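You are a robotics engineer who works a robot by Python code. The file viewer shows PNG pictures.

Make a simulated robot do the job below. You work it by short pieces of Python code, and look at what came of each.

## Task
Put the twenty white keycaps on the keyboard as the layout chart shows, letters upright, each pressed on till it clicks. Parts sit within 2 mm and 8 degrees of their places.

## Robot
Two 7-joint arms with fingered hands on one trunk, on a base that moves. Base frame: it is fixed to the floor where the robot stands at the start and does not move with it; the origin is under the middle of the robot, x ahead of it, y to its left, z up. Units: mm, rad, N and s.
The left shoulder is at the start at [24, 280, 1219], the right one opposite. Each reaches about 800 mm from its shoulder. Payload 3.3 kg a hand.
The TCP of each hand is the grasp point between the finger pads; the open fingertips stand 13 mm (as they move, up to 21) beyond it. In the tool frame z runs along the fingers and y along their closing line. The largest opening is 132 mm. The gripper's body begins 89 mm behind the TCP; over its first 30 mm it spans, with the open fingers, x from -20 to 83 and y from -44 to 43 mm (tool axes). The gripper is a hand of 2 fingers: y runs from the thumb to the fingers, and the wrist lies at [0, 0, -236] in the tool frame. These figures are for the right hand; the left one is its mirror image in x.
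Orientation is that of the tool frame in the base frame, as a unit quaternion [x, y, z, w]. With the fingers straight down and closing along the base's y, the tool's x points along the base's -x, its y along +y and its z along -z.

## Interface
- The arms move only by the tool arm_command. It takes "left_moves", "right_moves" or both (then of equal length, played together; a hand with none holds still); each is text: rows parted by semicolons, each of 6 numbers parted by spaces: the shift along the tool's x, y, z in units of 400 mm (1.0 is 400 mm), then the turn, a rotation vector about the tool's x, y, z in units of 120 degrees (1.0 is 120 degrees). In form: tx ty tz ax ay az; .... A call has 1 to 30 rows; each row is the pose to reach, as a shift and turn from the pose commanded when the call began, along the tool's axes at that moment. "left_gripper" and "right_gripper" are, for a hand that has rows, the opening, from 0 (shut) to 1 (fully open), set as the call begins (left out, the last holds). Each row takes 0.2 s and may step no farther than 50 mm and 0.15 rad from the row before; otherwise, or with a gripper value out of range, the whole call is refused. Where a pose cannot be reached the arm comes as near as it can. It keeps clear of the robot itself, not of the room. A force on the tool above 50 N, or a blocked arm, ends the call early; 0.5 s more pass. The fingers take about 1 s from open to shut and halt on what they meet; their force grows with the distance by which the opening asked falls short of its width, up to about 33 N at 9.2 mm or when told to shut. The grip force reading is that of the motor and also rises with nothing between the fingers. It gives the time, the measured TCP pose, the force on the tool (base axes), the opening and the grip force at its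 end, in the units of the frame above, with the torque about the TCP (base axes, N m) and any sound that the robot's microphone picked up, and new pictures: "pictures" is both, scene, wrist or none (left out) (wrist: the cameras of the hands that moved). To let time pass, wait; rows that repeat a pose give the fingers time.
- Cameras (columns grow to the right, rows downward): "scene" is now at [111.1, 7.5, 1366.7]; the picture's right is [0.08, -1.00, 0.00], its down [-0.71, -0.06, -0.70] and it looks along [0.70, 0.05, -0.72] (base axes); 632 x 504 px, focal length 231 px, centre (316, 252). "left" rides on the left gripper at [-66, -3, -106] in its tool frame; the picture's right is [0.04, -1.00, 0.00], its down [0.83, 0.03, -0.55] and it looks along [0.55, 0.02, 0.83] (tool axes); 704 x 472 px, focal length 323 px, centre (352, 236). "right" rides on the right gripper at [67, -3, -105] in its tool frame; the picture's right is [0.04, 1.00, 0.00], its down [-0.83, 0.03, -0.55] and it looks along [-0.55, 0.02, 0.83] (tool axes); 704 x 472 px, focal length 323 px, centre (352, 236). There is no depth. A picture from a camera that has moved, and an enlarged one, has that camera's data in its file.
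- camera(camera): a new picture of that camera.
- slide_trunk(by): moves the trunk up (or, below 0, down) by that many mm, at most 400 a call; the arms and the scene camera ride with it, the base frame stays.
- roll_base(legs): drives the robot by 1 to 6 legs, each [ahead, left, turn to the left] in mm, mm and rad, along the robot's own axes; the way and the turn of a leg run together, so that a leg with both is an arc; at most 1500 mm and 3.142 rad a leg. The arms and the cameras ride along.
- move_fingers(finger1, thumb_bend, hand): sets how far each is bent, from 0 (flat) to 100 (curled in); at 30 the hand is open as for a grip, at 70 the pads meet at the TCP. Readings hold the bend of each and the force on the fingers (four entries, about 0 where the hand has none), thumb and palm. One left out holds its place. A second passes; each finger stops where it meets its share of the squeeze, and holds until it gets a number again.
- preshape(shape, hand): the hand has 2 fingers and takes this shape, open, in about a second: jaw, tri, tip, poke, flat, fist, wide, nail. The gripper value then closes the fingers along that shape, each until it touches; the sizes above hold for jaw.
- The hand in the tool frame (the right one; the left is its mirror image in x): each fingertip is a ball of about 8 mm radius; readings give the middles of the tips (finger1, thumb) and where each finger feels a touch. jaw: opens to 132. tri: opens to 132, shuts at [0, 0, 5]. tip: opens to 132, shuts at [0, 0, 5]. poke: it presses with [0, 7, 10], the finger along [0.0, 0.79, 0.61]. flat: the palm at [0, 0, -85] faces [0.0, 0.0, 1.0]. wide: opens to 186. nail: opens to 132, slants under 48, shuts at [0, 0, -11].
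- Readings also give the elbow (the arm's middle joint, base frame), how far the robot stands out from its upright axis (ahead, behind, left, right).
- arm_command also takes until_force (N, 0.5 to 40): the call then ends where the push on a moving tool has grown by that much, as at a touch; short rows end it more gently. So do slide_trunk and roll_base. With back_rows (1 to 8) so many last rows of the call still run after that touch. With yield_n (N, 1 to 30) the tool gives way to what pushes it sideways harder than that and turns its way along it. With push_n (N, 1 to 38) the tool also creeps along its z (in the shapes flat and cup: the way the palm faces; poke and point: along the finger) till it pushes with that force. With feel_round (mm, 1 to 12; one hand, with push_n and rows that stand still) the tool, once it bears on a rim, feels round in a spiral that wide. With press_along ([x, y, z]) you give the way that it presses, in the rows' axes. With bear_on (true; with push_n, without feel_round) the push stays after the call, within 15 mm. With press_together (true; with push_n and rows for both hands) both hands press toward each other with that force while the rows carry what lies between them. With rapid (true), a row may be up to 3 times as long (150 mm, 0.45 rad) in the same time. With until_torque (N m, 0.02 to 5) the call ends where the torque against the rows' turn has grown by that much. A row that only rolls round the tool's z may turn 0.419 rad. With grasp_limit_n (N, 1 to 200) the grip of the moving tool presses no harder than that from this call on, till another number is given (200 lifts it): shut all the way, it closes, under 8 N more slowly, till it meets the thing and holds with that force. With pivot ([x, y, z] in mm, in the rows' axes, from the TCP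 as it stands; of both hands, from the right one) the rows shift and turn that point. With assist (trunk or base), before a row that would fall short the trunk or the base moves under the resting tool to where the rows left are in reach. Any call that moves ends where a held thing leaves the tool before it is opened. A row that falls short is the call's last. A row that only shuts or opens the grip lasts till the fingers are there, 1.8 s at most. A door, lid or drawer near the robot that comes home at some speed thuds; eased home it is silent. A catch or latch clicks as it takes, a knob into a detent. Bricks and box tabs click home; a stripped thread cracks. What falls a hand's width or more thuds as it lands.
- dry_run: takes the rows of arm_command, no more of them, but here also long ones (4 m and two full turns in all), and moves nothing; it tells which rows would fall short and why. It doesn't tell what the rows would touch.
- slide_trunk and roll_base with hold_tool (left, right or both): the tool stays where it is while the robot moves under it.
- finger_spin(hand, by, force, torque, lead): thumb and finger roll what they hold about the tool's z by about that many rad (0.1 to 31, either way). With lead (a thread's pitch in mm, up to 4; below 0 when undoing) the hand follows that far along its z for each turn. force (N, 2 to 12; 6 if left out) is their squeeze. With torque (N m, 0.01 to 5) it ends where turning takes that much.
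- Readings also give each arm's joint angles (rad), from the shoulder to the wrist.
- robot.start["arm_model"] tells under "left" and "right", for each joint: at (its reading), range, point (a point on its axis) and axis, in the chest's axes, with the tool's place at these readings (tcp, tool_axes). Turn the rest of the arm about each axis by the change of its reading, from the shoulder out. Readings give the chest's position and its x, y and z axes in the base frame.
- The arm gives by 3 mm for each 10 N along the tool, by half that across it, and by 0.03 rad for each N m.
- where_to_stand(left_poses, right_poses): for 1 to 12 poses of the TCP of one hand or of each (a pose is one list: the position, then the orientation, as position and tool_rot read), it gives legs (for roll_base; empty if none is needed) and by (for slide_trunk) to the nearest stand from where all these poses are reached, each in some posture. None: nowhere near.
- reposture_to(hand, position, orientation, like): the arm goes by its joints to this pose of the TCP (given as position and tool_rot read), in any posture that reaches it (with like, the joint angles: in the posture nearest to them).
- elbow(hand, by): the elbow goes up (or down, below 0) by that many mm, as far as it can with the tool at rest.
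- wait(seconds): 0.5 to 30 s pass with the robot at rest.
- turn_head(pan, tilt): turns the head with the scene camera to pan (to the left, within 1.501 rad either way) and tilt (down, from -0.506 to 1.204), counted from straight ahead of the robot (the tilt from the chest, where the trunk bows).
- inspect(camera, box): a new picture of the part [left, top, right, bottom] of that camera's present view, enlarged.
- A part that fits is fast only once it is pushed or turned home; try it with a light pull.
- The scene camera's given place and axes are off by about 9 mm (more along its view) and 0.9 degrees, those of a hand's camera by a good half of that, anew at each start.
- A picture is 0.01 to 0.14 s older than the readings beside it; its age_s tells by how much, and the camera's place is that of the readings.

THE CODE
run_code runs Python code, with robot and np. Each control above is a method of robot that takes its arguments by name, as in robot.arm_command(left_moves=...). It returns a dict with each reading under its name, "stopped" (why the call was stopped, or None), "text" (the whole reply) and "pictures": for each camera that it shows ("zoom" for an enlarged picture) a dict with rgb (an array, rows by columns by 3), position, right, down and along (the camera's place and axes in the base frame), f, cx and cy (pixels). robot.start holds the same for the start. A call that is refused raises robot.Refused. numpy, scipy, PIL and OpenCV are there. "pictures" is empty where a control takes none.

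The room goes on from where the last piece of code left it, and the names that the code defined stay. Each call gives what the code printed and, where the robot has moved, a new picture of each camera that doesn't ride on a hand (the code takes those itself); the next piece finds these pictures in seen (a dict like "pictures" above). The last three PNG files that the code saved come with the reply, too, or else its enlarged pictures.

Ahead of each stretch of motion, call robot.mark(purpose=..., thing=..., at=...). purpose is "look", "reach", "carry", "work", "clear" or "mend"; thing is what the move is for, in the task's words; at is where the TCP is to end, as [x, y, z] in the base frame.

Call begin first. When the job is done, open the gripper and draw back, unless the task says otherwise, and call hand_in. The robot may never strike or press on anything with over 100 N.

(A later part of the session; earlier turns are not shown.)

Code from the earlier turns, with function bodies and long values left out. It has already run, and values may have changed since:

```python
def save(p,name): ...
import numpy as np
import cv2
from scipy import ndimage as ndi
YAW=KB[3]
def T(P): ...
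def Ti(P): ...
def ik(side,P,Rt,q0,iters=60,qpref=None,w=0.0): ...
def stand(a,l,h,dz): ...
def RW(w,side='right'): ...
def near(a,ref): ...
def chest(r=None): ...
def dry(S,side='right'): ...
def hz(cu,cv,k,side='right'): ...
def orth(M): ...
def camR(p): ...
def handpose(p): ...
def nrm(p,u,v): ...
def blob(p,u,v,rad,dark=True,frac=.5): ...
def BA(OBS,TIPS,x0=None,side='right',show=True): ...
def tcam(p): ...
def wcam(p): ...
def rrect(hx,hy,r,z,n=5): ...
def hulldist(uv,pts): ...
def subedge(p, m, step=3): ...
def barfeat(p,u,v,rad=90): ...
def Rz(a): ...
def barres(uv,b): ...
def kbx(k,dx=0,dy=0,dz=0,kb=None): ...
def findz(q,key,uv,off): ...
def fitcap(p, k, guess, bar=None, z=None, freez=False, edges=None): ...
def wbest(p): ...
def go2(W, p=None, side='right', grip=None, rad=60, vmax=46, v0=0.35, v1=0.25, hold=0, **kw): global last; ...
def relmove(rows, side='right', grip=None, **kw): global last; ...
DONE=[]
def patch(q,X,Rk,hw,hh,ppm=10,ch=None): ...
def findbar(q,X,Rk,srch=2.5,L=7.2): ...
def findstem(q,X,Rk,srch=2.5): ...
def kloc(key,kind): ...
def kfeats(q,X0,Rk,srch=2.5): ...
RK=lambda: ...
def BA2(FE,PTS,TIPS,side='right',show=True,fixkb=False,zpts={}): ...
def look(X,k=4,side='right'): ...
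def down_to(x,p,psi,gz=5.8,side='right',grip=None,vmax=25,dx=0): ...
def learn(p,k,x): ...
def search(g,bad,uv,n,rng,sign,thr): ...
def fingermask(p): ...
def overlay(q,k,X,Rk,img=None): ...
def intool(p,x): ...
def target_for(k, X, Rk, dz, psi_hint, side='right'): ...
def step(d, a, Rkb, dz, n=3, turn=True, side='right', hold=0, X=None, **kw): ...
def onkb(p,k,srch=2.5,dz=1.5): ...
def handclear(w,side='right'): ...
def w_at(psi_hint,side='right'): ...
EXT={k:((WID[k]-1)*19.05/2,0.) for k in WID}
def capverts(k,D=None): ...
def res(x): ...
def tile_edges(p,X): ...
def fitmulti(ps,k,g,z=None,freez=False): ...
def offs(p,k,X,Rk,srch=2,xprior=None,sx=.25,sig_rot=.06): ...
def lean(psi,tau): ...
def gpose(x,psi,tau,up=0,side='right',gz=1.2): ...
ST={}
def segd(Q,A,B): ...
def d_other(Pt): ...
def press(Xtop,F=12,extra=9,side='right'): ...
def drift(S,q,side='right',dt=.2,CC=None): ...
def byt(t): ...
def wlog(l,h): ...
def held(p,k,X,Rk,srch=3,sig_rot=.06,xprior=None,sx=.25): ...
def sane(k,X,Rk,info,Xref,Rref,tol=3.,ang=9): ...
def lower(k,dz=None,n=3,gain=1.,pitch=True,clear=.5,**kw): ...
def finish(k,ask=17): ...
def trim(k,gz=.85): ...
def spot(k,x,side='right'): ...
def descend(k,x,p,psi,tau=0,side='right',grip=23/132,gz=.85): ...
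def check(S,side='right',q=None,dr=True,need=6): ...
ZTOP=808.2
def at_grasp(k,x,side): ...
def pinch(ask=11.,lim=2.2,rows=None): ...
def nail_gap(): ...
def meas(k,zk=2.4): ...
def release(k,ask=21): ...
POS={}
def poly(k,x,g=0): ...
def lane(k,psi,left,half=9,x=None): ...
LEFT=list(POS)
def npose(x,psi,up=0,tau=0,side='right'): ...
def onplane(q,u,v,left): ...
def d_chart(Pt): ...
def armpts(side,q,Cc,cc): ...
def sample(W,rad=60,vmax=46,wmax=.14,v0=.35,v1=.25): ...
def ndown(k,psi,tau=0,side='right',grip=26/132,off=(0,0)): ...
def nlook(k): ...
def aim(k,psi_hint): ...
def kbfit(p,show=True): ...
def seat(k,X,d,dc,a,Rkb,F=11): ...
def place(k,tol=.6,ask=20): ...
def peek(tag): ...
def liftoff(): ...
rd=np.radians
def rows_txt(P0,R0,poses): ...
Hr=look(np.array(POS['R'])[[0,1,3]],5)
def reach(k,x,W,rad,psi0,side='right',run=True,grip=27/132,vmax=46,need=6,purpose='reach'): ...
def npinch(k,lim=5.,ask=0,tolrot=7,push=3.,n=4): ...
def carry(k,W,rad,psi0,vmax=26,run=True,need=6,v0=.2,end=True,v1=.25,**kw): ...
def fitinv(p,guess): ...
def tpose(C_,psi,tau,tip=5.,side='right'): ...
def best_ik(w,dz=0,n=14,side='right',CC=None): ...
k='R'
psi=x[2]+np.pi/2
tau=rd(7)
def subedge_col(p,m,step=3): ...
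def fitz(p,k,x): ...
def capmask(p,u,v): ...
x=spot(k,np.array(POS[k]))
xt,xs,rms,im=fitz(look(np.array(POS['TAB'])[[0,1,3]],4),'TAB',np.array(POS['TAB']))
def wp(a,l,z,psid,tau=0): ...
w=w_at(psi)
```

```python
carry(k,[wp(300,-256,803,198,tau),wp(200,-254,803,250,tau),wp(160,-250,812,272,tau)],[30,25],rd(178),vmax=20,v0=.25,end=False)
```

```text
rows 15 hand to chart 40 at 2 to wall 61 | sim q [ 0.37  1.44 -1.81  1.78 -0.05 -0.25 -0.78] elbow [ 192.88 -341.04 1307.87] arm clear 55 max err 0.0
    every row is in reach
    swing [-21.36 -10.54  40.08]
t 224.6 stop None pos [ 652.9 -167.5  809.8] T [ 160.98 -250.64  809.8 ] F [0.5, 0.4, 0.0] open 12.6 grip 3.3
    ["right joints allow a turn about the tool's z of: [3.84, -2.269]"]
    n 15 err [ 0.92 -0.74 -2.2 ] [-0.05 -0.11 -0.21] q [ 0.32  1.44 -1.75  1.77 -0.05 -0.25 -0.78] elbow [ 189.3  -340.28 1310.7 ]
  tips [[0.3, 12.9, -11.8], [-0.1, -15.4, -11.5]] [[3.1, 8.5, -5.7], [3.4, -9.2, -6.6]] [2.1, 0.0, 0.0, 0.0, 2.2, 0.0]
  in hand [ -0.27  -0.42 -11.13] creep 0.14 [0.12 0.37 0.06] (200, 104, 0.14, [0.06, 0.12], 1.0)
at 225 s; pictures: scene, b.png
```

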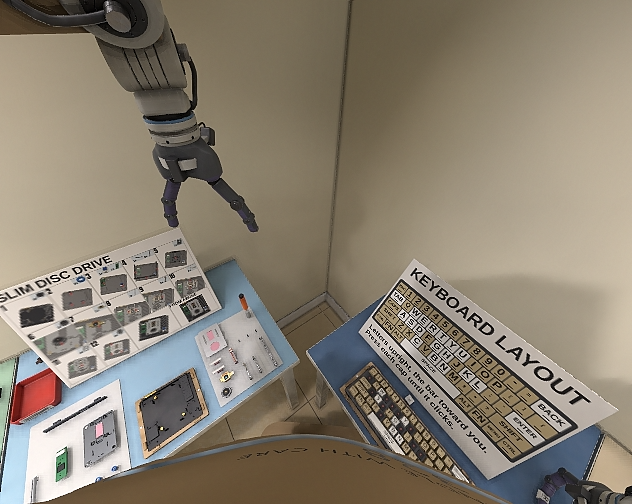

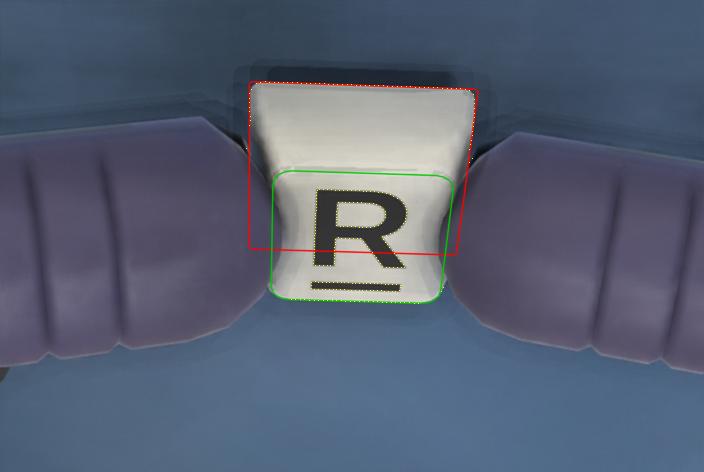

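```python
wt=aim(k,rd(354));print(T(wt[:3]),np.degrees(wt[3:]))
carry(k,[wp(120,-249,824,280,tau),wp(35,-235,841,305,tau),wp(22,-120,845,345,tau),np.r_[wt[:2],846,wt[3:]],wt],[20,60,40,8],rd(272),vmax=21,v0=.25)
```

```text
[ 20.3   46.7  838.25] [354.64   0.41   8.43]
rows 23 hand to chart 37 at 6 to wall 199 | sim q [ 0.87  0.55 -1.63  1.75 -1.15 -0.52 -1.21] elbow [ 186.86 -101.5  1200.51] arm clear 83 max err 0.0
    every row is in reach
    swing [-112.88   35.41  160.8 ]
t 230.4 stop None pos [541.  143.  839.6] T [ 18.88  47.25 839.6 ] F [-0.5, 0.3, 0.5] open 11.4 grip 3.2
    ["right joints allow a turn about the tool's z of: [4.363, -2.094]"]
    n 23 err [-1.36  0.69  1.35] [ 0.18  0.09 -0.07] q [ 0.92  0.55 -1.71  1.79 -1.11 -0.51 -1.16] elbow [ 192.56  -95.35 1208.2 ]
  tips [[0.3, 12.9, -11.8], [0.1, -14.0, -11.0]] [[1.1, 6.7, -7.5], [0.9, -9.3, -7.8]] [2.1, 0.0, 0.1, 0.0, 2.2, 0.1]
  kb feats 16 shift [-0.59 -0.23 -0.07] [ 0.02  0.01 -0.02] res 0.09
  in hand [ -0.27  -1.13 -10.12] creep 1.01 [-1.86  0.29  0.17] (200, 110, 0.18, [0.09, 0.25], 0.99) 
  from seat (right, back, up) [-1.22 -1.55 15.94] turn [ 0.44 -1.76  0.29]
at 230 s; pictures: scene, b.png
```

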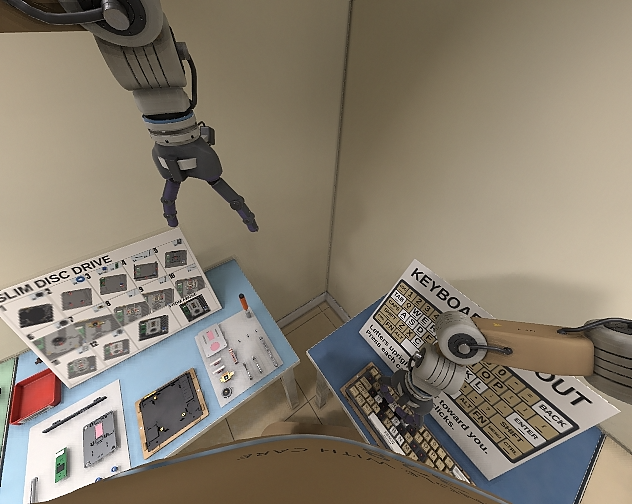

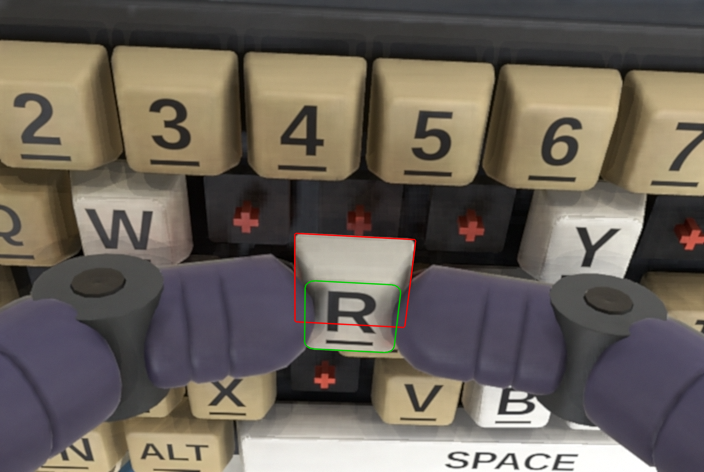

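```python
place(k)
if k in DONE:LEFT.remove(k)
```

```text
aim dz 9.9 shift [2.4  1.2  5.73] turn [ 0.04 -0.    0.28]
t 231.3 stop None pos [542.7 140.5 832.8] T [ 20.82  44.93 832.8 ] F [0.6, -0.7, 0.1] open 11.4 grip 2.5
    ["right joints allow a turn about the tool's z of: [4.363, -2.094]"]
  tips [[0.3, 12.9, -11.8], [0.1, -14.0, -11.0]] [[0.7, 7.8, -6.5], [0.5, -9.2, -7.7]] [2.1, 0.0, 0.1, 0.0, 2.0, 0.1]
  kb feats 17 shift [-0.02 -0.13 -0.33] [ 0.1   0.02 -0.04] res 0.08
  in hand [ -0.27  -0.87 -10.14] creep -0.01 [ 0.54  0.05 -0.01] (200, 111, 0.16, [0.06, 0.21], 1.0) 
  from seat (right, back, up) [ 1.62  0.1  10.06] turn [ 0.44 -1.28  0.22]
  aim dz 9.5 shift [-0.01 -1.63  0.59] turn [ 0.03 -0.    0.22]
t 232.0 stop None pos [541.8 142.2 832. ] T [ 19.76  46.53 832.  ] F [0.2, -0.4, 0.9] open 11.4 grip 2.7
    ["right joints allow a turn about the tool's z of: [4.363, -2.094]"]
  tips [[0.3, 12.9, -11.8], [0.1, -14.0, -11.0]] [[0.7, 6.6, -7.1], [0.7, -9.1, -8.2]] [2.0, 0.0, 0.0, 0.0, 2.1, 0.1]
  kb feats 15 shift [-0.36 -0.28  0.55] [ 0.05  0.03 -0.06] res 0.1
  in hand [ -0.27  -0.87 -10.13] creep 0.0 [-0.01 -0.01 -0.  ] (200, 111, 0.16, [0.06, 0.19], 1.0) 
  from seat (right, back, up) [ 0.13 -0.21  9.55] turn [ 0.37 -1.3  -0.28]
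  gap 1.2
t 233.0 stop None pos [542.2 141.8 831.9] T [ 20.19  46.17 831.9 ] F [0.4, -0.3, 0.4] open 19.4 grip 0.0
    ["right joints allow a turn about the tool's z of: [4.363, -2.094]"]
  tips [[0.1, 17.8, -10.9], [-0.1, -18.6, -10.7]] None
  kb feats 18 shift [ 0.04 -0.04  0.21] [ 0.03  0.03 -0.06] res 0.07
  in tool [ 1.67 -0.96 -2.48] (200, 109, 0.08, [-0.1, -0.33], 1.0) | top from seat [0.03 0.55 1.31] if centred [0.06 0.   0.66] turn [-0.11 -0.14 -0.2 ]
t 233.5 stop None pos [545.5 142.6 836.5] T [ 23.4   47.29 836.5 ] F [0.3, -0.4, -0.2] open 19.5 grip 0.0
    ["right joints allow a turn about the tool's z of: [4.014, -2.269]"]
t 236.4 stop stopped in row 8 (right hand): the force on the tool changed by as much as was asked; the commanded pose now lies on the row's line, as far along as the tool got pos [543.3 141.7 829.5] T [ 21.3   46.18 829.5 ] F [0.1, 0.2, 3.3] open 0.0 grip 14.9
    ["right joints allow a turn about the tool's z of: [4.189, -2.269]", 'heard: snap', "stopped in row 8 (right hand): the force on the tool changed by as much as was asked; the commanded pose now lies on the row's line, as far along as the tool got"]
  CLICK R 9
at 236 s; pictures: scene, b.png, a.png
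```

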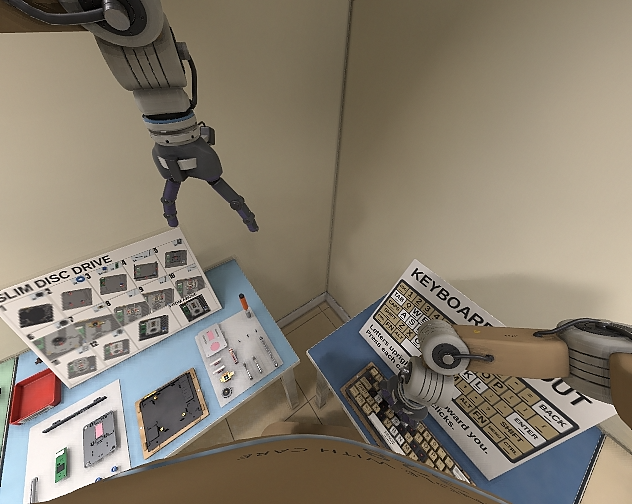

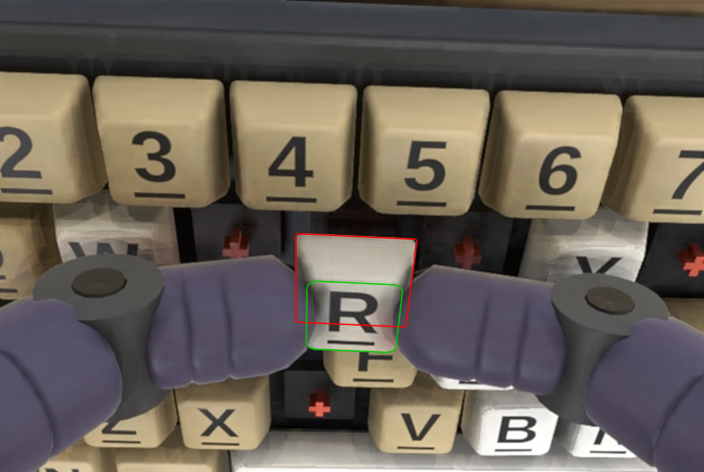

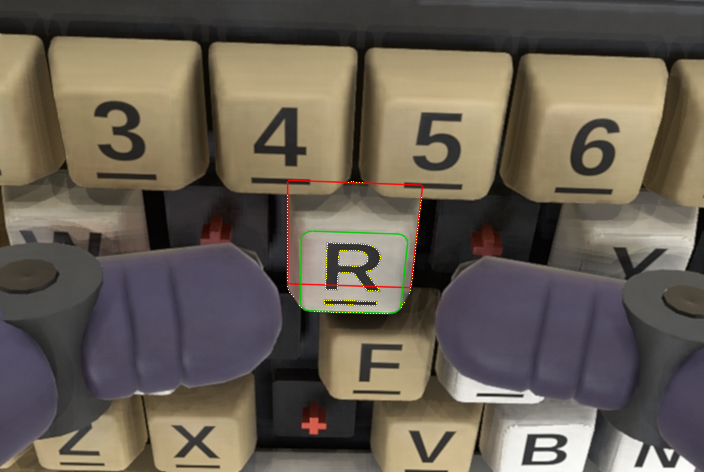

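```python
def reach2(k,x,Wa,ra,Wb,rb,psi0,run=True,need=6,grip=27/132,purpose='reach',side='right'):
    w=w_at(psi0,side);q=check(sample([w]+Wa,rad=ra,v1=.6),side,need=need);ok=ST['ok'];check(sample([Wa[-1]]+Wb,rad=rb),side,q=q,need=need);ok=ok and ST['ok'];print('ok',ok)
    if not run:return
    assert ok;robot.mark(purpose=purpose,thing='keycap '+k,at=[float(x[0]),float(x[1]),798.])
    r=go2(Wa,p=hz(0,0,1,side),side=side,grip=grip,rad=ra,psi0=psi0,v1=.6,grasp_limit_n=15);assert not r['stopped']
    return reach(k,x,Wb,rb,Wa[-1][3],grip=grip,need=need,purpose=purpose,side=side)
k='TAB';x=np.array(POS[k]);psi=x[2]+np.pi;w=w_at(rd(354));print(np.degrees(psi),lane(k,psi,LEFT),handclear(npose(x,psi)))
Wa=[np.r_[w[:2],862,w[3]-.1,0,0],wp(45,-250,862,255),wp(325,-254,852,185)]
Wb=[wp(352,-190,848,160),np.r_[Ti([358,-100,843]),psi,0,0],npose(x,psi,28)]
reach2(k,x,Wa,[20,80],Wb,[40,15],rd(354),run=False)
W=Wa+Wb;check(sample([w]+W,rad=[20,80,60,40,15]))
```

```text
150.61039576809563 ((18.3, 'C'), 99) (np.float64(28.1220470631894), np.float64(22.6173094745472))
rows 23 hand to chart 29 at 18 to wall 56 | sim q [ 0.61  1.4  -1.49  1.31 -0.69  0.06  0.62] elbow [ 206.92 -315.6  1309.56] arm clear 43 max err 0.0
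    every row is in reach
rows 8 hand to chart 31 at 5 to wall 23 | sim q [ 0.86  0.89 -1.38  0.81 -1.   -0.05  1.15] elbow [ 222.72 -181.05 1241.41] arm clear 14 max err 0.0
ok True
rows 29 hand to chart 29 at 17 to wall 23 | sim q [ 0.86  0.89 -1.38  0.81 -1.   -0.05  1.15] elbow [ 222.73 -181.04 1241.43] arm clear 14 max err 0.0
    every row is in reach
at 236 s; pictures: scene
```

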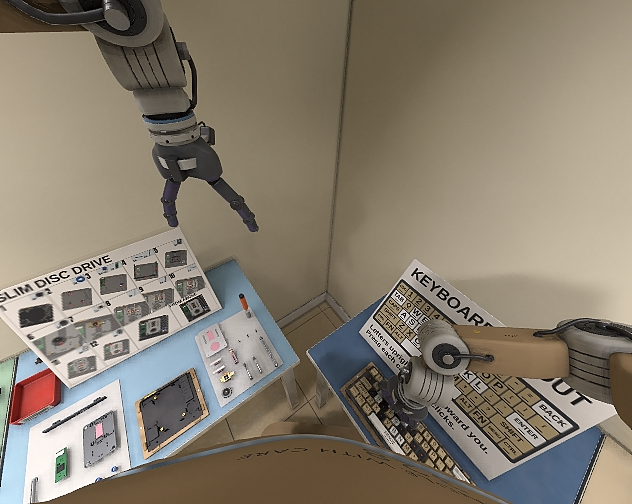

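```python
q=check(sample([w]+W,rad=[20,80,60,40,15]),dr=False);check(np.array([npose(x,psi,0)]),q=q);assert ST['ok']
x=reach(k,x,W,[20,80,60,40,15],rd(354));save(hz(352,236,1),'a.png')
X=ndown(k,psi,0,grip=25/132)
```

```text
rows 29 hand to chart 29 at 17 to wall 23 | sim q [ 0.86  0.89 -1.38  0.81 -1.   -0.05  1.15] elbow [ 222.73 -181.04 1241.43] arm clear 14 max err 0.0
rows 1 hand to chart 28 at 0 to wall 23 | sim q [ 0.84  0.77 -1.43  0.58 -0.93  0.03  1.08] elbow [ 211.69 -153.46 1221.71] arm clear 18 max err 0.0
rows 29 hand to chart 29 at 17 to wall 23 | sim q [ 0.86  0.89 -1.38  0.81 -1.   -0.05  1.15] elbow [ 222.73 -181.04 1241.43] arm clear 14 max err 0.0
    every row is in reach
t 243.3 stop None pos [868.  -21.4 826. ] T [360.56 -83.96 826.  ] F [-0.3, 0.5, 0.2] open 25.7 grip 0.0
    ["right joints allow a turn about the tool's z of: [6.283, -4.712]"]
    n 29 err [ 2.05 -1.39  0.4 ] [ 0.32 -0.36 -0.02] q [ 0.91  0.91 -1.49  0.86 -0.96 -0.02  1.22] elbow [ 224.92 -181.17 1249.2 ]
  cap [865.6  -20.1   -0.51 808.24] -29.4 z by size 808.3 rms 0.34
t 244.9 stop None pos [865.2 -19.5 797.6] T [357.58 -82.34 797.6 ] F [0.9, 0.0, 0.5] open 25.2 grip 0.1
    ["right joints allow a turn about the tool's z of: [6.283, -4.887]"]
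    n 5 err [-0.4  0.6  0.3] [-0.16 -0.06 -0.22] q [ 0.86  0.82 -1.51  0.72 -0.9   0.03  1.18] elbow [ 214.84 -165.69 1229.3 ]
  cap in tool [ -1.67   0.53 -10.57] yaw -179.8 rms 0.23 z by size 808.4 tips [[0.0, 20.3, -11.5], [-0.5, -20.7, -11.5]] [0.0, 0.0, 0.1, 0.1, 0.0, 0.1]
at 245 s; pictures: scene, c.png, a.png
```

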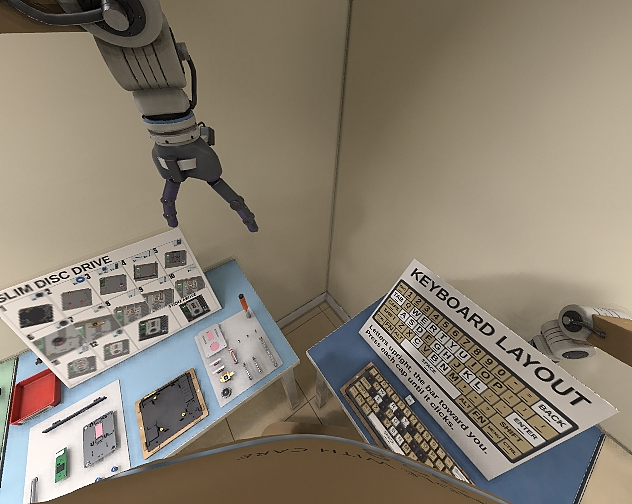

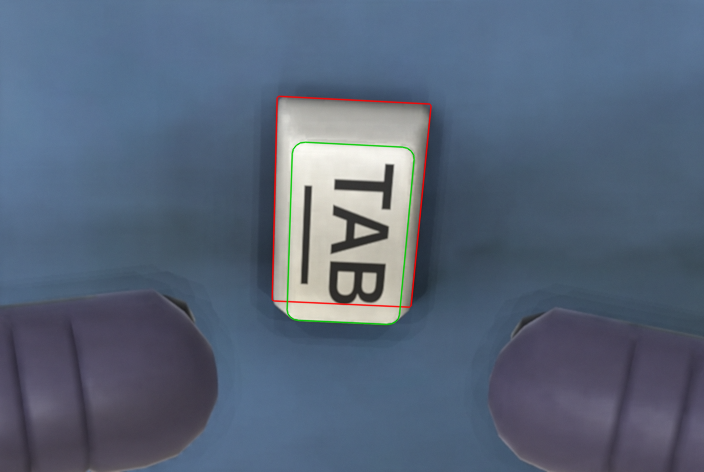

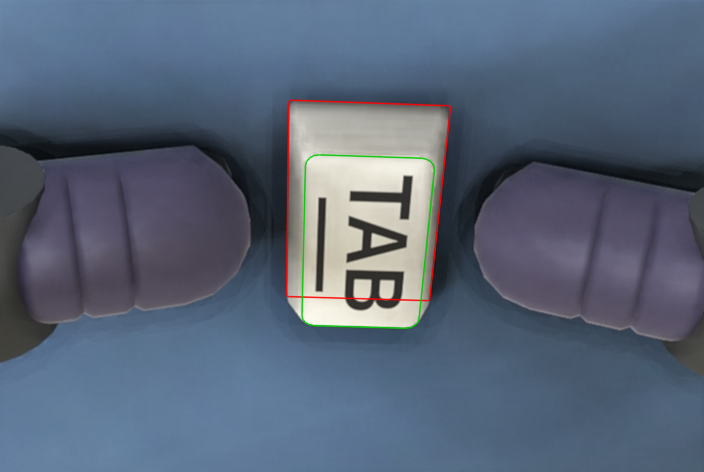

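```python
npinch(k,lim=3.2,push=2.5);liftoff()
carry(k,[wp(356,-120,804,153),wp(340,-256,803,188),wp(200,-254,803,256),wp(160,-250,812,278)],[25,60,25],psi,vmax=20,v0=.2,end=False)
```

```text
t 245.6 stop None pos [866.6 -20.3 797.1] T [359.05 -83.   797.1 ] F [-0.6, -0.1, 2.7] open 25.7 grip 0.0
    ["right joints allow a turn about the tool's z of: [6.283, -4.887]"]
  set down [0.9, 0.1, 0.0, 0.0, 2.5, 0.0]
  cap in tool [ -0.74   0.54 -11.09] yaw -179.7 rms 0.2 z by size 808.0 tips [[0.0, 20.3, -11.5], [-0.5, -20.7, -11.5]] [0.9, 0.1, 0.0, 0.0, 2.5, 0.0]
t 246.9 stop None pos [866.8 -19.4 797.7] T [359.16 -82.08 797.7 ] F [-0.1, -0.4, 1.5] open 12.3 grip 3.2
    ["right joints allow a turn about the tool's z of: [6.283, -4.887]"]
  tips [[0.5, 12.2, -11.1], [1.1, -15.7, -11.4]] [[0.0, 8.0, -5.1], [0.0, -9.4, -7.1]] [3.0, 0.0, 0.0, 0.0, 2.7, 0.0]
  in hand [ -0.09  -1.39 -11.09] [ 0.06 -0.27  0.15] (405, 137, 0.12, [-0.04, 0.35], 0.96)
t 248.4 stop None pos [866.8 -19.4 800.5] T [359.16 -82.08 800.5 ] F [1.6, 0.1, -0.5] open 11.7 grip 2.7
    ["right joints allow a turn about the tool's z of: [6.283, -4.887]"]
  lifted tips [[0.5, 12.2, -11.1], [1.1, -15.7, -11.4]] [[0.2, 7.6, -7.1], [-0.1, -10.5, -5.1]] [2.3, 0.0, 0.0, 0.1, 2.3, 0.0] 
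   in hand [  0.25  -1.09 -11.3 ] d [ 0.34  0.3  -0.21] [ 1.3   0.46 -0.  ] (405, 145, 0.14, [-0.05, -0.33], 0.97)
rows 23 hand to chart 20 at 2 to wall 23 | sim q [ 0.56  1.41 -1.92  1.83 -0.23 -0.39 -0.78] elbow [ 200.2  -328.3  1302.36] arm clear 20 max err 0.0
    every row is in reach
    swing [-65.9  -29.86  79.49]
t 253.9 stop None pos [ 652.1 -167.   810.7] T [ 160.14 -250.22  810.7 ] F [1.0, -0.9, -0.3] open 11.0 grip 3.1
    ["right joints allow a turn about the tool's z of: [3.84, -2.269]"]
    n 23 err [ 0.12 -0.24 -1.3 ] [-0.3   0.29  0.51] q [ 0.47  1.42 -1.81  1.82 -0.24 -0.38 -0.8 ] elbow [ 195.04 -333.28 1304.1 ]
  tips [[0.6, 11.6, -10.1], [-0.1, -16.0, -10.7]] [[0.4, 5.6, -4.7], [0.6, -9.8, -7.4]] [2.4, 0.0, 0.0, 0.0, 2.5, 0.0]
  in hand [  0.2   -1.54 -10.23] creep 0.99 [-1.3  -0.17 -0.06] (402, 136, 0.13, [-0.03, -0.18], 0.99)
at 254 s; pictures: scene, a.png, b.png
```

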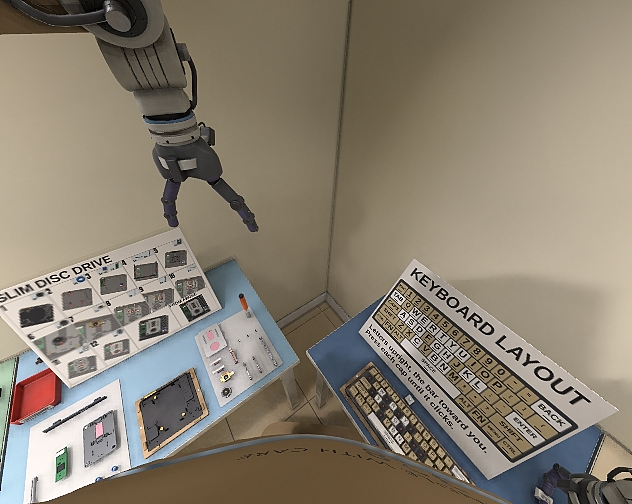

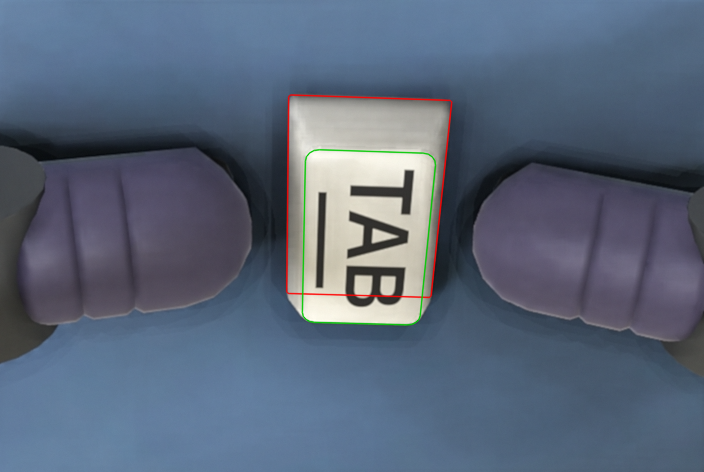

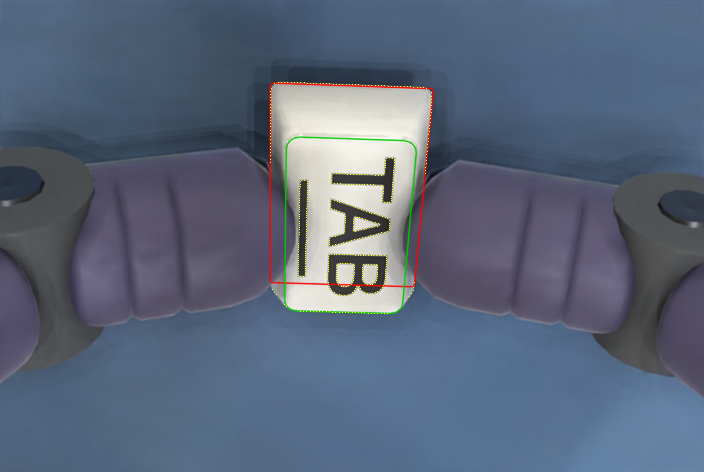

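```python
wt=aim(k,rd(444));print(T(wt[:3]),np.degrees(wt[3:]))
carry(k,[wp(120,-249,824,290),wp(30,-235,841,320),wp(16,-120,846,362),np.r_[wt[:2],846,wt[3:]],wt],[20,60,40,8],rd(278),vmax=21,v0=.25)
```

```text
[ 22.65 127.93 839.08] [444.44  -0.23  -0.07]
rows 27 hand to chart 28 at 4 to wall 201 | sim q [ 1.08  0.22 -1.85  1.49 -1.14 -0.45 -2.6 ] elbow [ 150.74   -3.02 1226.64] arm clear 63 max err 0.0
    every row is in reach
    swing [-197.85    8.28  184.22]
t 259.8 stop None pos [549.6 224.3 840.5] T [ 19.39 129.   840.5 ] F [-0.9, 0.2, -0.4] open 8.9 grip 3.6
    ["right joints allow a turn about the tool's z of: [5.76, -0.698]"]
    n 27 err [-3.14  1.39  1.42] [ 0.13  0.04 -0.41] q [ 1.12  0.21 -1.92  1.54 -1.12 -0.44 -2.52] elbow [ 149.06    5.44 1234.4 ]
  tips [[-0.3, 12.0, -10.0], [0.1, -14.5, -11.9]] [[0.5, 5.4, -9.2], [-0.5, -9.0, -5.8]] [2.7, 0.0, 0.0, 0.0, 2.3, 0.0]
  kb feats 35 shift [-1.09  0.85  0.87] [ 0.09 -0.19 -0.11] res 0.08
  in hand [ 0.01 -0.66 -8.89] creep 1.03 [ 3.96 -0.31  0.05] (405, 138, 0.13, [0.0, -0.37], 0.98) 
  from seat (right, back, up) [-1.87 -3.7  17.39] turn [-3.51 -0.01 -0.06]
at 260 s; pictures: scene, b.png
```

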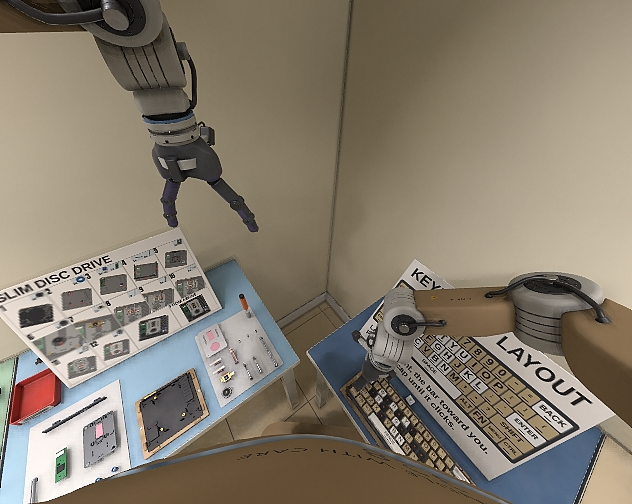

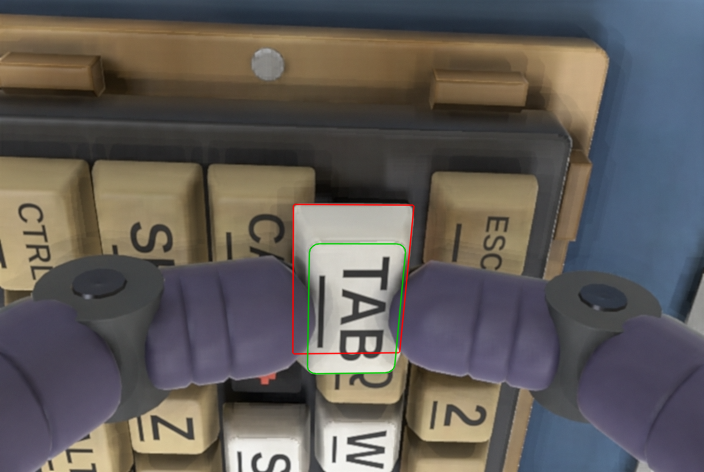

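```python
place(k)
if k in DONE:LEFT.remove(k)
```

```text
aim dz 8.3 shift [-1.4   2.69  9.16] turn [ 0.    0.   -0.06]
t 261.6 stop None pos [553.3 221.2 831.8] T [ 23.37 126.28 831.8 ] F [0.5, 0.1, -0.2] open 9.0 grip 3.3
    ["right joints allow a turn about the tool's z of: [5.934, -0.698]"]
  tips [[-0.3, 12.0, -10.0], [0.5, -15.3, -11.9]] [[0.0, 6.3, -7.0], [-0.1, -8.5, -5.9]] [2.9, 0.0, 0.0, 0.1, 2.8, 0.0]
  kb feats 34 shift [-0.32  0.53 -0.17] [ 0.03 -0.06  0.01] res 0.05
  in hand [ 0.03 -0.95 -8.91] creep 0.01 [-1.12  0.02 -0.  ] (398, 138, 0.12, [0.01, -0.46], 1.0) 
  from seat (right, back, up) [1.55 0.18 7.78] turn [-2.38 -0.08 -0.04]
  aim dz 7.8 shift [ 1.55 -0.18  0.02] turn [-0.    0.   -0.04]
t 262.1 stop None pos [552.9 224.6 831.4] T [ 22.64 129.62 831.4 ] F [0.9, 0.3, 0.9] open 9.0 grip 3.0
    ["right joints allow a turn about the tool's z of: [5.934, -0.698]"]
  tips [[-0.3, 12.0, -10.0], [0.5, -15.3, -11.9]] [[1.0, 6.4, -7.1], [-0.1, -9.3, -5.4]] [2.9, 0.0, 0.1, 0.0, 2.9, 0.1]
  kb feats 33 shift [ 1.41  0.42 -0.16] [0.07 0.   0.04] res 0.06
  in hand [ 0.02 -0.95 -8.9 ] creep 0.0 [ 0.   -0.01  0.  ] (398, 138, 0.13, [0.01, -0.46], 1.0) 
  from seat (right, back, up) [-0.4   0.23  7.22] turn [-2.43 -0.12 -0.05]
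  gap 0.6
t 263.4 stop None pos [553.1 224.5 831.5] T [ 22.85 129.54 831.5 ] F [0.1, 0.6, 0.4] open 20.0 grip 0.2
    ["right joints allow a turn about the tool's z of: [5.934, -0.698]"]
  tips [[-0.2, 18.2, -10.2], [-0.5, -19.6, -11.2]] None
  kb feats 35 shift [ 1.17  0.5  -0.1 ] [ 0.08 -0.01  0.05] res 0.08
  in tool [-0.22 -1.68 -2.94] (405, 186, 0.1, [-0.13, -0.33], 0.99) | top from seat [-0.35 -0.05  1.35] if centred [ 0.   -0.03  0.79] turn [-0.08  0.12 -0.14]
t 263.9 stop None pos [553.1 223.3 833.8] T [ 22.97 128.35 833.8 ] F [0.4, 0.4, -1.1] open 20.4 grip 0.1
    ["right joints allow a turn about the tool's z of: [5.76, -0.698]"]
t 266.7 stop stopped in row 8 (right hand): the force on the tool changed by as much as was asked; the commanded pose now lies on the row's line, as far along as the tool got pos [552.6 222.5 829.5] T [ 22.55 127.5  829.5 ] F [0.1, -1.1, 1.6] open 0.0 grip 14.8
    ["right joints allow a turn about the tool's z of: [5.934, -0.698]", 'heard: snap', "stopped in row 8 (right hand): the force on the tool changed by as much as was asked; the commanded pose now lies on the row's line, as far along as the tool got"]
  CLICK TAB 10
at 267 s; pictures: scene, b.png, a.png
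```

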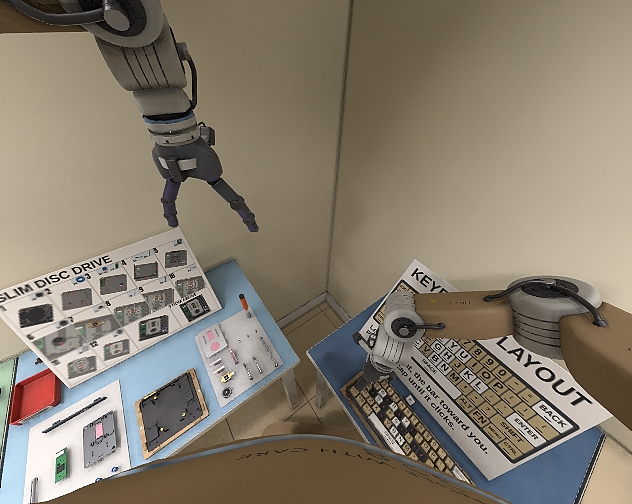

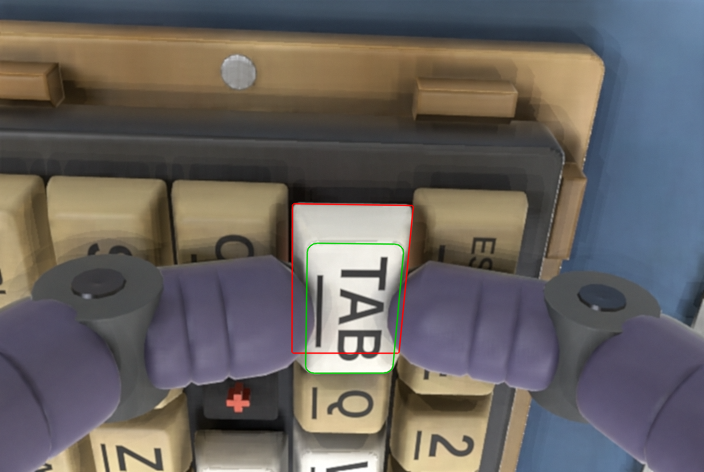

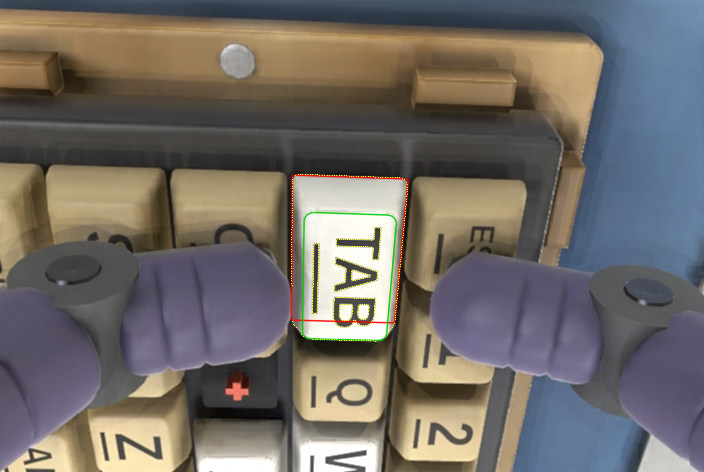

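```python
def evalpick(k,psi,tau,CC,q0,left=None,side='right'):
    x=np.array(POS[k]);w=npose(x,psi,0,tau,side);Cc,cc=CC;q=np.array(q0);q[6]=np.clip(1.0-(psi-rd(170)),-2.9,2.9)
    q,e=ik(side,Cc.T@(w[:3]-cc),Cc.T@RW(w,side),q);A,r_,Wp=armpts(side,q,Cc,cc)
    return e,q,(np.minimum(d_chart(A),d_other(A))-r_).min(),(423-A[:,0]-r_).min(),handclear(w,side),T(Wp[3])
qs=[0.86,0.82,-1.51,0.72,-0.9,0.03,1.18]
for kk in('K','C','ENTER','E','L'):
    x=np.array(POS[kk]);turn=near(YAW-np.pi/2-x[2],0)
    for j in range(-1,6):
        ps=x[2]%(np.pi/2)+np.pi/2*(j+1)
        if not rd(100)<ps<rd(400):continue
        ex,ey=EXT.get(kk,(0,0));half=9+(ex if abs(np.sin(ps-x[2]))>.7 else 0)
        for ta in(0,6):
            e,q,ca,cw,hc,el_=evalpick(kk,ps,rd(ta),chest(),qs)
            if hc[1]>0:print(kk,'psi',round(np.degrees(ps)),'->',round(np.degrees(ps+turn)),'tau',ta,'err',round(e,1),'q4',q[3].round(2),'arm chart/wall',round(ca),round(cw),'hand',np.round(hc),lane(kk,ps,LEFT,half))
```

```text
K psi 181 -> 264 tau 0 err 0.0 q4 0.81 arm chart/wall 31 48 hand [24. 58.] ((17.0, 'ENTER'), 99)
K psi 181 -> 264 tau 6 err 0.0 q4 1.03 arm chart/wall 9 69 hand [17. 77.] ((17.0, 'ENTER'), 99)
K psi 271 -> 354 tau 0 err 0.0 q4 0.81 arm chart/wall 31 48 hand [ 6. 32.] ((-1.2, 'C'), 33)
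K psi 271 -> 354 tau 6 err 0.0 q4 0.9 arm chart/wall 33 47 hand [ 6. 31.] ((-1.2, 'C'), 33)
K psi 361 -> 444 tau 0 err 0.0 q4 0.81 arm chart/wall 31 48 hand [24. 11.] ((17.0, 'ENTER'), 99)
K psi 361 -> 444 tau 6 err 0.0 q4 0.32 arm chart/wall 35 33 hand [25.  0.] ((17.0, 'ENTER'), 99)
C psi 125 -> 174 tau 6 err 13.5 q4 0.31 arm chart/wall 35 37 hand [42.  0.] ((-2.0, 'K'), 99)
C psi 215 -> 264 tau 0 err 16.9 q4 0.31 arm chart/wall 41 25 hand [48.  3.] ((3.0, 'ENTER'), 99)
C psi 215 -> 264 tau 6 err 0.0 q4 0.49 arm chart/wall 40 29 hand [41.  7.] ((3.0, 'ENTER'), 99)
ENTER psi 180 -> 84 tau 0 err 16.4 q4 0.32 arm chart/wall 30 52 hand [42. 38.] ((-7.7, 'E'), 99)
ENTER psi 180 -> 84 tau 6 err 0.0 q4 0.44 arm chart/wall 22 62 hand [34. 58.] ((-7.7, 'E'), 99)
ENTER psi 270 -> 174 tau 0 err 16.4 q4 0.32 arm chart/wall 30 52 hand [10. 13.] ((25.6, 'L'), 52)
ENTER psi 270 -> 174 tau 6 err 0.0 q4 0.27 arm chart/wall 20 36 hand [10. 12.] ((25.6, 'L'), 52)
E psi 177 -> 84 tau 0 err 29.7 q4 0.28 arm chart/wall 13 70 hand [36. 48.] ((-8.6, 'A'), 99)
E psi 177 -> 84 tau 6 err 12.9 q4 0.3 arm chart/wall 3 82 hand [26. 67.] ((-8.6, 'A'), 99)
E psi 267 -> 174 tau 0 err 29.7 q4 0.28 arm chart/wall 13 70 hand [ 6. 22.] ((-2.8, 'L'), 43)
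E psi 267 -> 174 tau 6 err 17.6 q4 0.33 arm chart/wall 21 61 hand [ 6. 22.] ((-2.8, 'L'), 43)
E psi 357 -> 264 tau 0 err 29.7 q4 0.28 arm chart/wall 13 70 hand [36.  1.] ((-8.6, 'A'), 99)
L psi 180 -> 84 tau 6 err 38.3 q4 0.25 arm chart/wall 15 48 hand [71. 15.] ((16.6, 'H'), 99)
at 267 s; pictures: none, as the robot has not moved
```

```python
k='K';x=np.array(POS[k]);psi=x[2]+2*np.pi;w=w_at(rd(444));print(np.degrees(psi))
Wa=[np.r_[w[:2],862,w[3]-.1,0,0],wp(40,-250,862,300),wp(250,-254,855,245)]
Wb=[wp(345,-254,850,228),wp(348,-75,843,212),np.r_[Ti([330,-34,838]),psi+.05,0,0],npose(x,psi,28)]
reach2(k,x,Wa,[20,80],Wb,[70,25,10],rd(444),run=False)
```

```text
180.98771193767882
rows 27 hand to chart 40 at 19 to wall 108 | sim q [ 0.64  1.52 -1.69  1.69 -0.52 -0.14 -0.27] elbow [ 198.48 -338.41 1335.38] arm clear 45 max err 0.0
    every row is in reach
rows 12 hand to chart 12 at 8 to wall 23 | sim q [ 0.88  0.82 -1.38  0.96 -1.03 -0.17  0.8 ] elbow [ 221.34 -163.44 1236.78] arm clear 25 max err 0.0
ok True
at 267 s; pictures: scene
```

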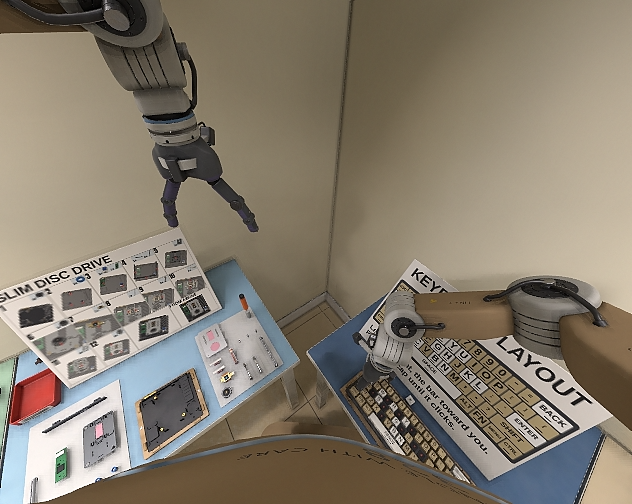

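```python
Wb=[wp(348,-254,850,232),wp(352,-62,843,226),np.r_[Ti([332,-30,838]),psi+.15,0,0],npose(x,psi,28)]
reach2(k,x,Wa,[20,80],Wb,[70,20,10],rd(444),run=False)
x=reach2(k,x,Wa,[20,80],Wb,[70,20,10],rd(444),need=14);save(hz(352,236,1),'a.png')
```

```text
rows 27 hand to chart 40 at 19 to wall 108 | sim q [ 0.64  1.52 -1.69  1.69 -0.52 -0.14 -0.27] elbow [ 198.48 -338.41 1335.38] arm clear 45 max err 0.0
    every row is in reach
rows 14 hand to chart 17 at 10 to wall 15 | sim q [ 0.86  0.82 -1.34  0.95 -1.04 -0.19  0.78] elbow [ 220.15 -164.3  1234.46] arm clear 22 max err 0.0
ok True
rows 27 hand to chart 40 at 19 to wall 108 | sim q [ 0.64  1.52 -1.69  1.69 -0.52 -0.14 -0.27] elbow [ 198.48 -338.41 1335.38] arm clear 45 max err 0.0
    every row is in reach
rows 14 hand to chart 17 at 10 to wall 15 | sim q [ 0.86  0.82 -1.34  0.95 -1.04 -0.19  0.78] elbow [ 220.15 -164.3  1234.46] arm clear 22 max err 0.0
ok True
t 273.1 stop None pos [ 742.6 -183.   854.4] T [ 251.78 -257.18  854.4 ] F [0.0, 0.3, 0.0] open 24.8 grip 0.0
    ["right joints allow a turn about the tool's z of: [3.142, -2.618]"]
    n 27 err [ 1.46 -3.34 -0.6 ] [ 0.09 -0.22  0.13] q [ 0.57  1.53 -1.62  1.69 -0.52 -0.14 -0.28] elbow [ 197.26 -340.49 1338.8 ]
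rows 14 hand to chart 17 at 10 to wall 15 | sim q [ 0.84  0.81 -1.27  0.93 -1.07 -0.23  0.75] elbow [ 218.19 -166.41 1229.57] arm clear 20 max err 0.0
    every row is in reach
t 277.1 stop None pos [837.7  40.5 827.7] T [324.27 -25.36 827.7 ] F [0.1, -0.4, -0.1] open 24.8 grip 0.1
    ["right joints allow a turn about the tool's z of: [6.283, -4.363]"]
    n 14 err [1.02 2.17 2.1 ] [-0.07  0.23  0.23] q [ 0.86  0.84 -1.32  0.99 -1.06 -0.21  0.79] elbow [ 218.89 -167.1  1232.6 ]
  cap [837.95  38.53  -3.12 808.21] -179.0 z by size 808.2 rms 0.36
at 277 s; pictures: scene, c.png, a.png
```

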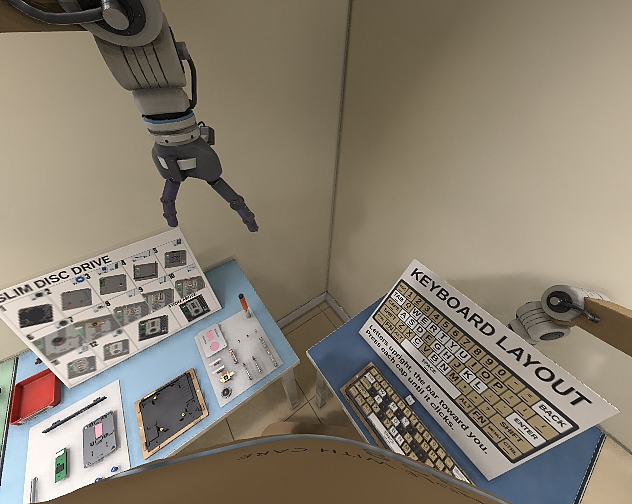

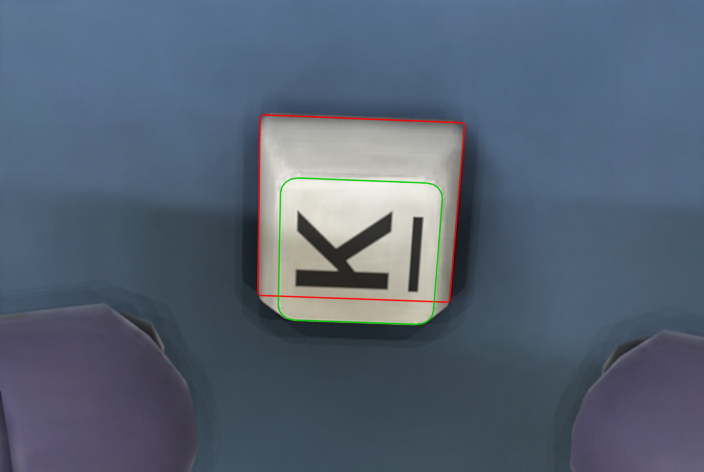

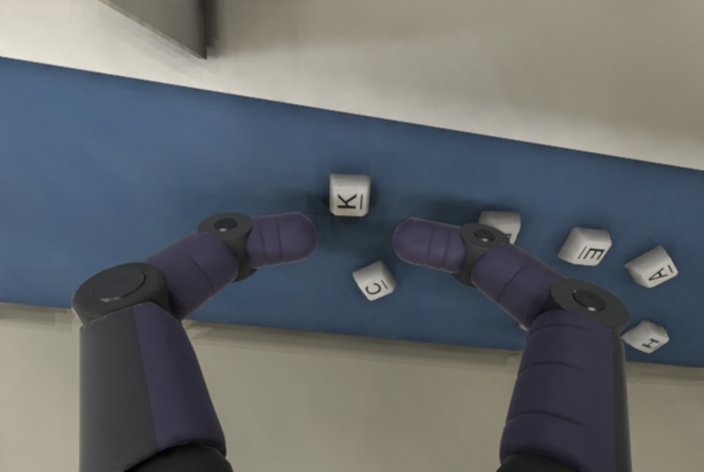

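```python
def note_pos(ks,z=5):
    for kk in ks:
        try:
            xt,xs,rms,im=fitz(look(np.array(POS[kk])[[0,1,3]],z),kk,np.array(POS[kk]));ok=rms<.8 and abs(xs[3]-ZTOP)<2.5 and np.linalg.norm(xt[:2]-POS[kk][:2])<5
            print(kk,T(xt[[0,1,3]]).round(1),round(np.degrees(xt[2]),1),round(rms,2),round(xs[3],1),'moved',(xt-POS[kk])[:3].round(2),ok)
            if ok:POS[kk]=xt
        except Exception as e:print(kk,'no fit',e)
note_pos(['C','E','A','H'])
X=ndown(k,psi,0,grip=25/132)
npinch(k,lim=3.2,push=2.5);liftoff()
Wc=[wp(350,-58,804,222),wp(346,-254,803,236),wp(200,-254,803,252),wp(160,-250,812,256)]
carry(k,Wc,[20,70,25],psi,vmax=19,v0=.2,end=False,need=12)
```

```text
C [372.5  -5.8 808. ] -146.6 0.47 807.5 moved [ 1.63  0.25 -0.02] True
E [333.9  93.3 808.5] -4.1 0.41 809.3 moved [ 0.71  0.22 -0.02] True
A [340.7 135.8 808.4] -132.1 0.73 808.9 moved [ 0.76  0.16 -0.02] True
H [391.4 169.3 808.2] -201.7 62.24 808.3 moved [ 1.    0.45 -0.01] False
t 278.4 stop None pos [836.3  37.7 797. ] T [323.16 -28.29 797.  ] F [-0.4, 0.0, 0.8] open 25.8 grip 0.1
    ["right joints allow a turn about the tool's z of: [6.283, -4.363]"]
    n 5 err [-1.65 -0.83 -0.3 ] [-0.15 -0.12  0.11] q [ 0.83  0.76 -1.35  0.82 -0.98 -0.17  0.71] elbow [ 209.55 -152.95 1218.7 ]
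  cap in tool [ -1.35   0.8  -10.79] yaw 0.1 rms 0.31 z by size 808.4 tips [[-0.1, 20.0, -10.9], [0.2, -20.9, -10.9]] [0.7, 0.0, 0.0, 0.0, 1.0, 0.1]
t 279.0 stop None pos [836.8  37.6 796.8] T [323.67 -28.34 796.8 ] F [-1.9, 0.4, 2.6] open 25.8 grip 0.2
    ["right joints allow a turn about the tool's z of: [6.283, -4.363]"]
  set down [1.5, 0.1, 0.0, 0.0, 1.7, 0.0]
  cap in tool [ -0.76   1.04 -10.98] yaw 0.0 rms 0.26 z by size 808.3 tips [[-0.1, 20.0, -10.9], [0.2, -20.9, -10.9]] [1.5, 0.1, 0.0, 0.0, 1.7, 0.0]
t 280.2 stop None pos [838.5  38.7 796.2] T [325.25 -27.07 796.2 ] F [-0.2, 1.0, 2.5] open 12.9 grip 3.3
    ["right joints allow a turn about the tool's z of: [6.283, -4.363]"]
  tips [[0.0, 12.6, -11.2], [0.1, -16.0, -12.3]] [[0.1, 9.2, -5.3], [-0.1, -11.8, -7.8]] [2.8, 0.0, 0.0, 0.0, 2.1, 0.0]
  in hand [  0.    -1.34 -11.14] [ 0.32 -0.58 -0.15] (179, 109, 0.21, [-0.12, 0.6], 0.99)
t 281.9 stop None pos [838.2  38.  799.2] T [325.02 -27.8  799.2 ] F [0.3, 0.1, -0.2] open 12.0 grip 2.9
    ["right joints allow a turn about the tool's z of: [6.283, -4.363]"]
  lifted tips [[0.0, 12.6, -11.2], [0.1, -16.0, -12.3]] [[0.4, 7.7, -5.3], [0.9, -9.1, -7.1]] [2.4, 0.0, 0.0, 0.0, 2.2, 0.0] 
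   in hand [  0.54  -1.12 -11.64] d [ 0.54  0.23 -0.5 ] [0.91 1.59 0.19] (179, 114, 0.21, [-0.11, -0.64], 1.0)
rows 27 hand to chart 6 at 3 to wall 17 | sim q [ 0.44  1.42 -1.77  1.83 -0.26 -0.39 -0.42] elbow [ 196.02 -332.04 1301.54] arm clear 28 max err 0.0
    every row is in reach
    swing [-10.19 -53.58 105.21]
Traceback (most recent call last):
  File "code151", line 12, in <module>
    carry(k,Wc,[20,70,25],psi,vmax=19,v0=.2,end=False,need=12)
    ~~~~~^^^^^^^^^^^^^^^^^^^^^^^^^^^^^^^^^^^^^^^^^^^^^^^^^^^^^
  File "code129", line 4, in carry
    assert ST['ok'] and (not end or W[-1][2]>833 and np.abs(W[-1][4:]).max()<.2),'path not ok'
           ^^^^^^^^^^^^^^^^^^^^^^^^^^^^^^^^^^^^^^^^^^^^^^^^^^^^^^^^^^^^^^^^^^^^^
AssertionError: path not ok
at 282 s; pictures: scene, a.png, b.png
```

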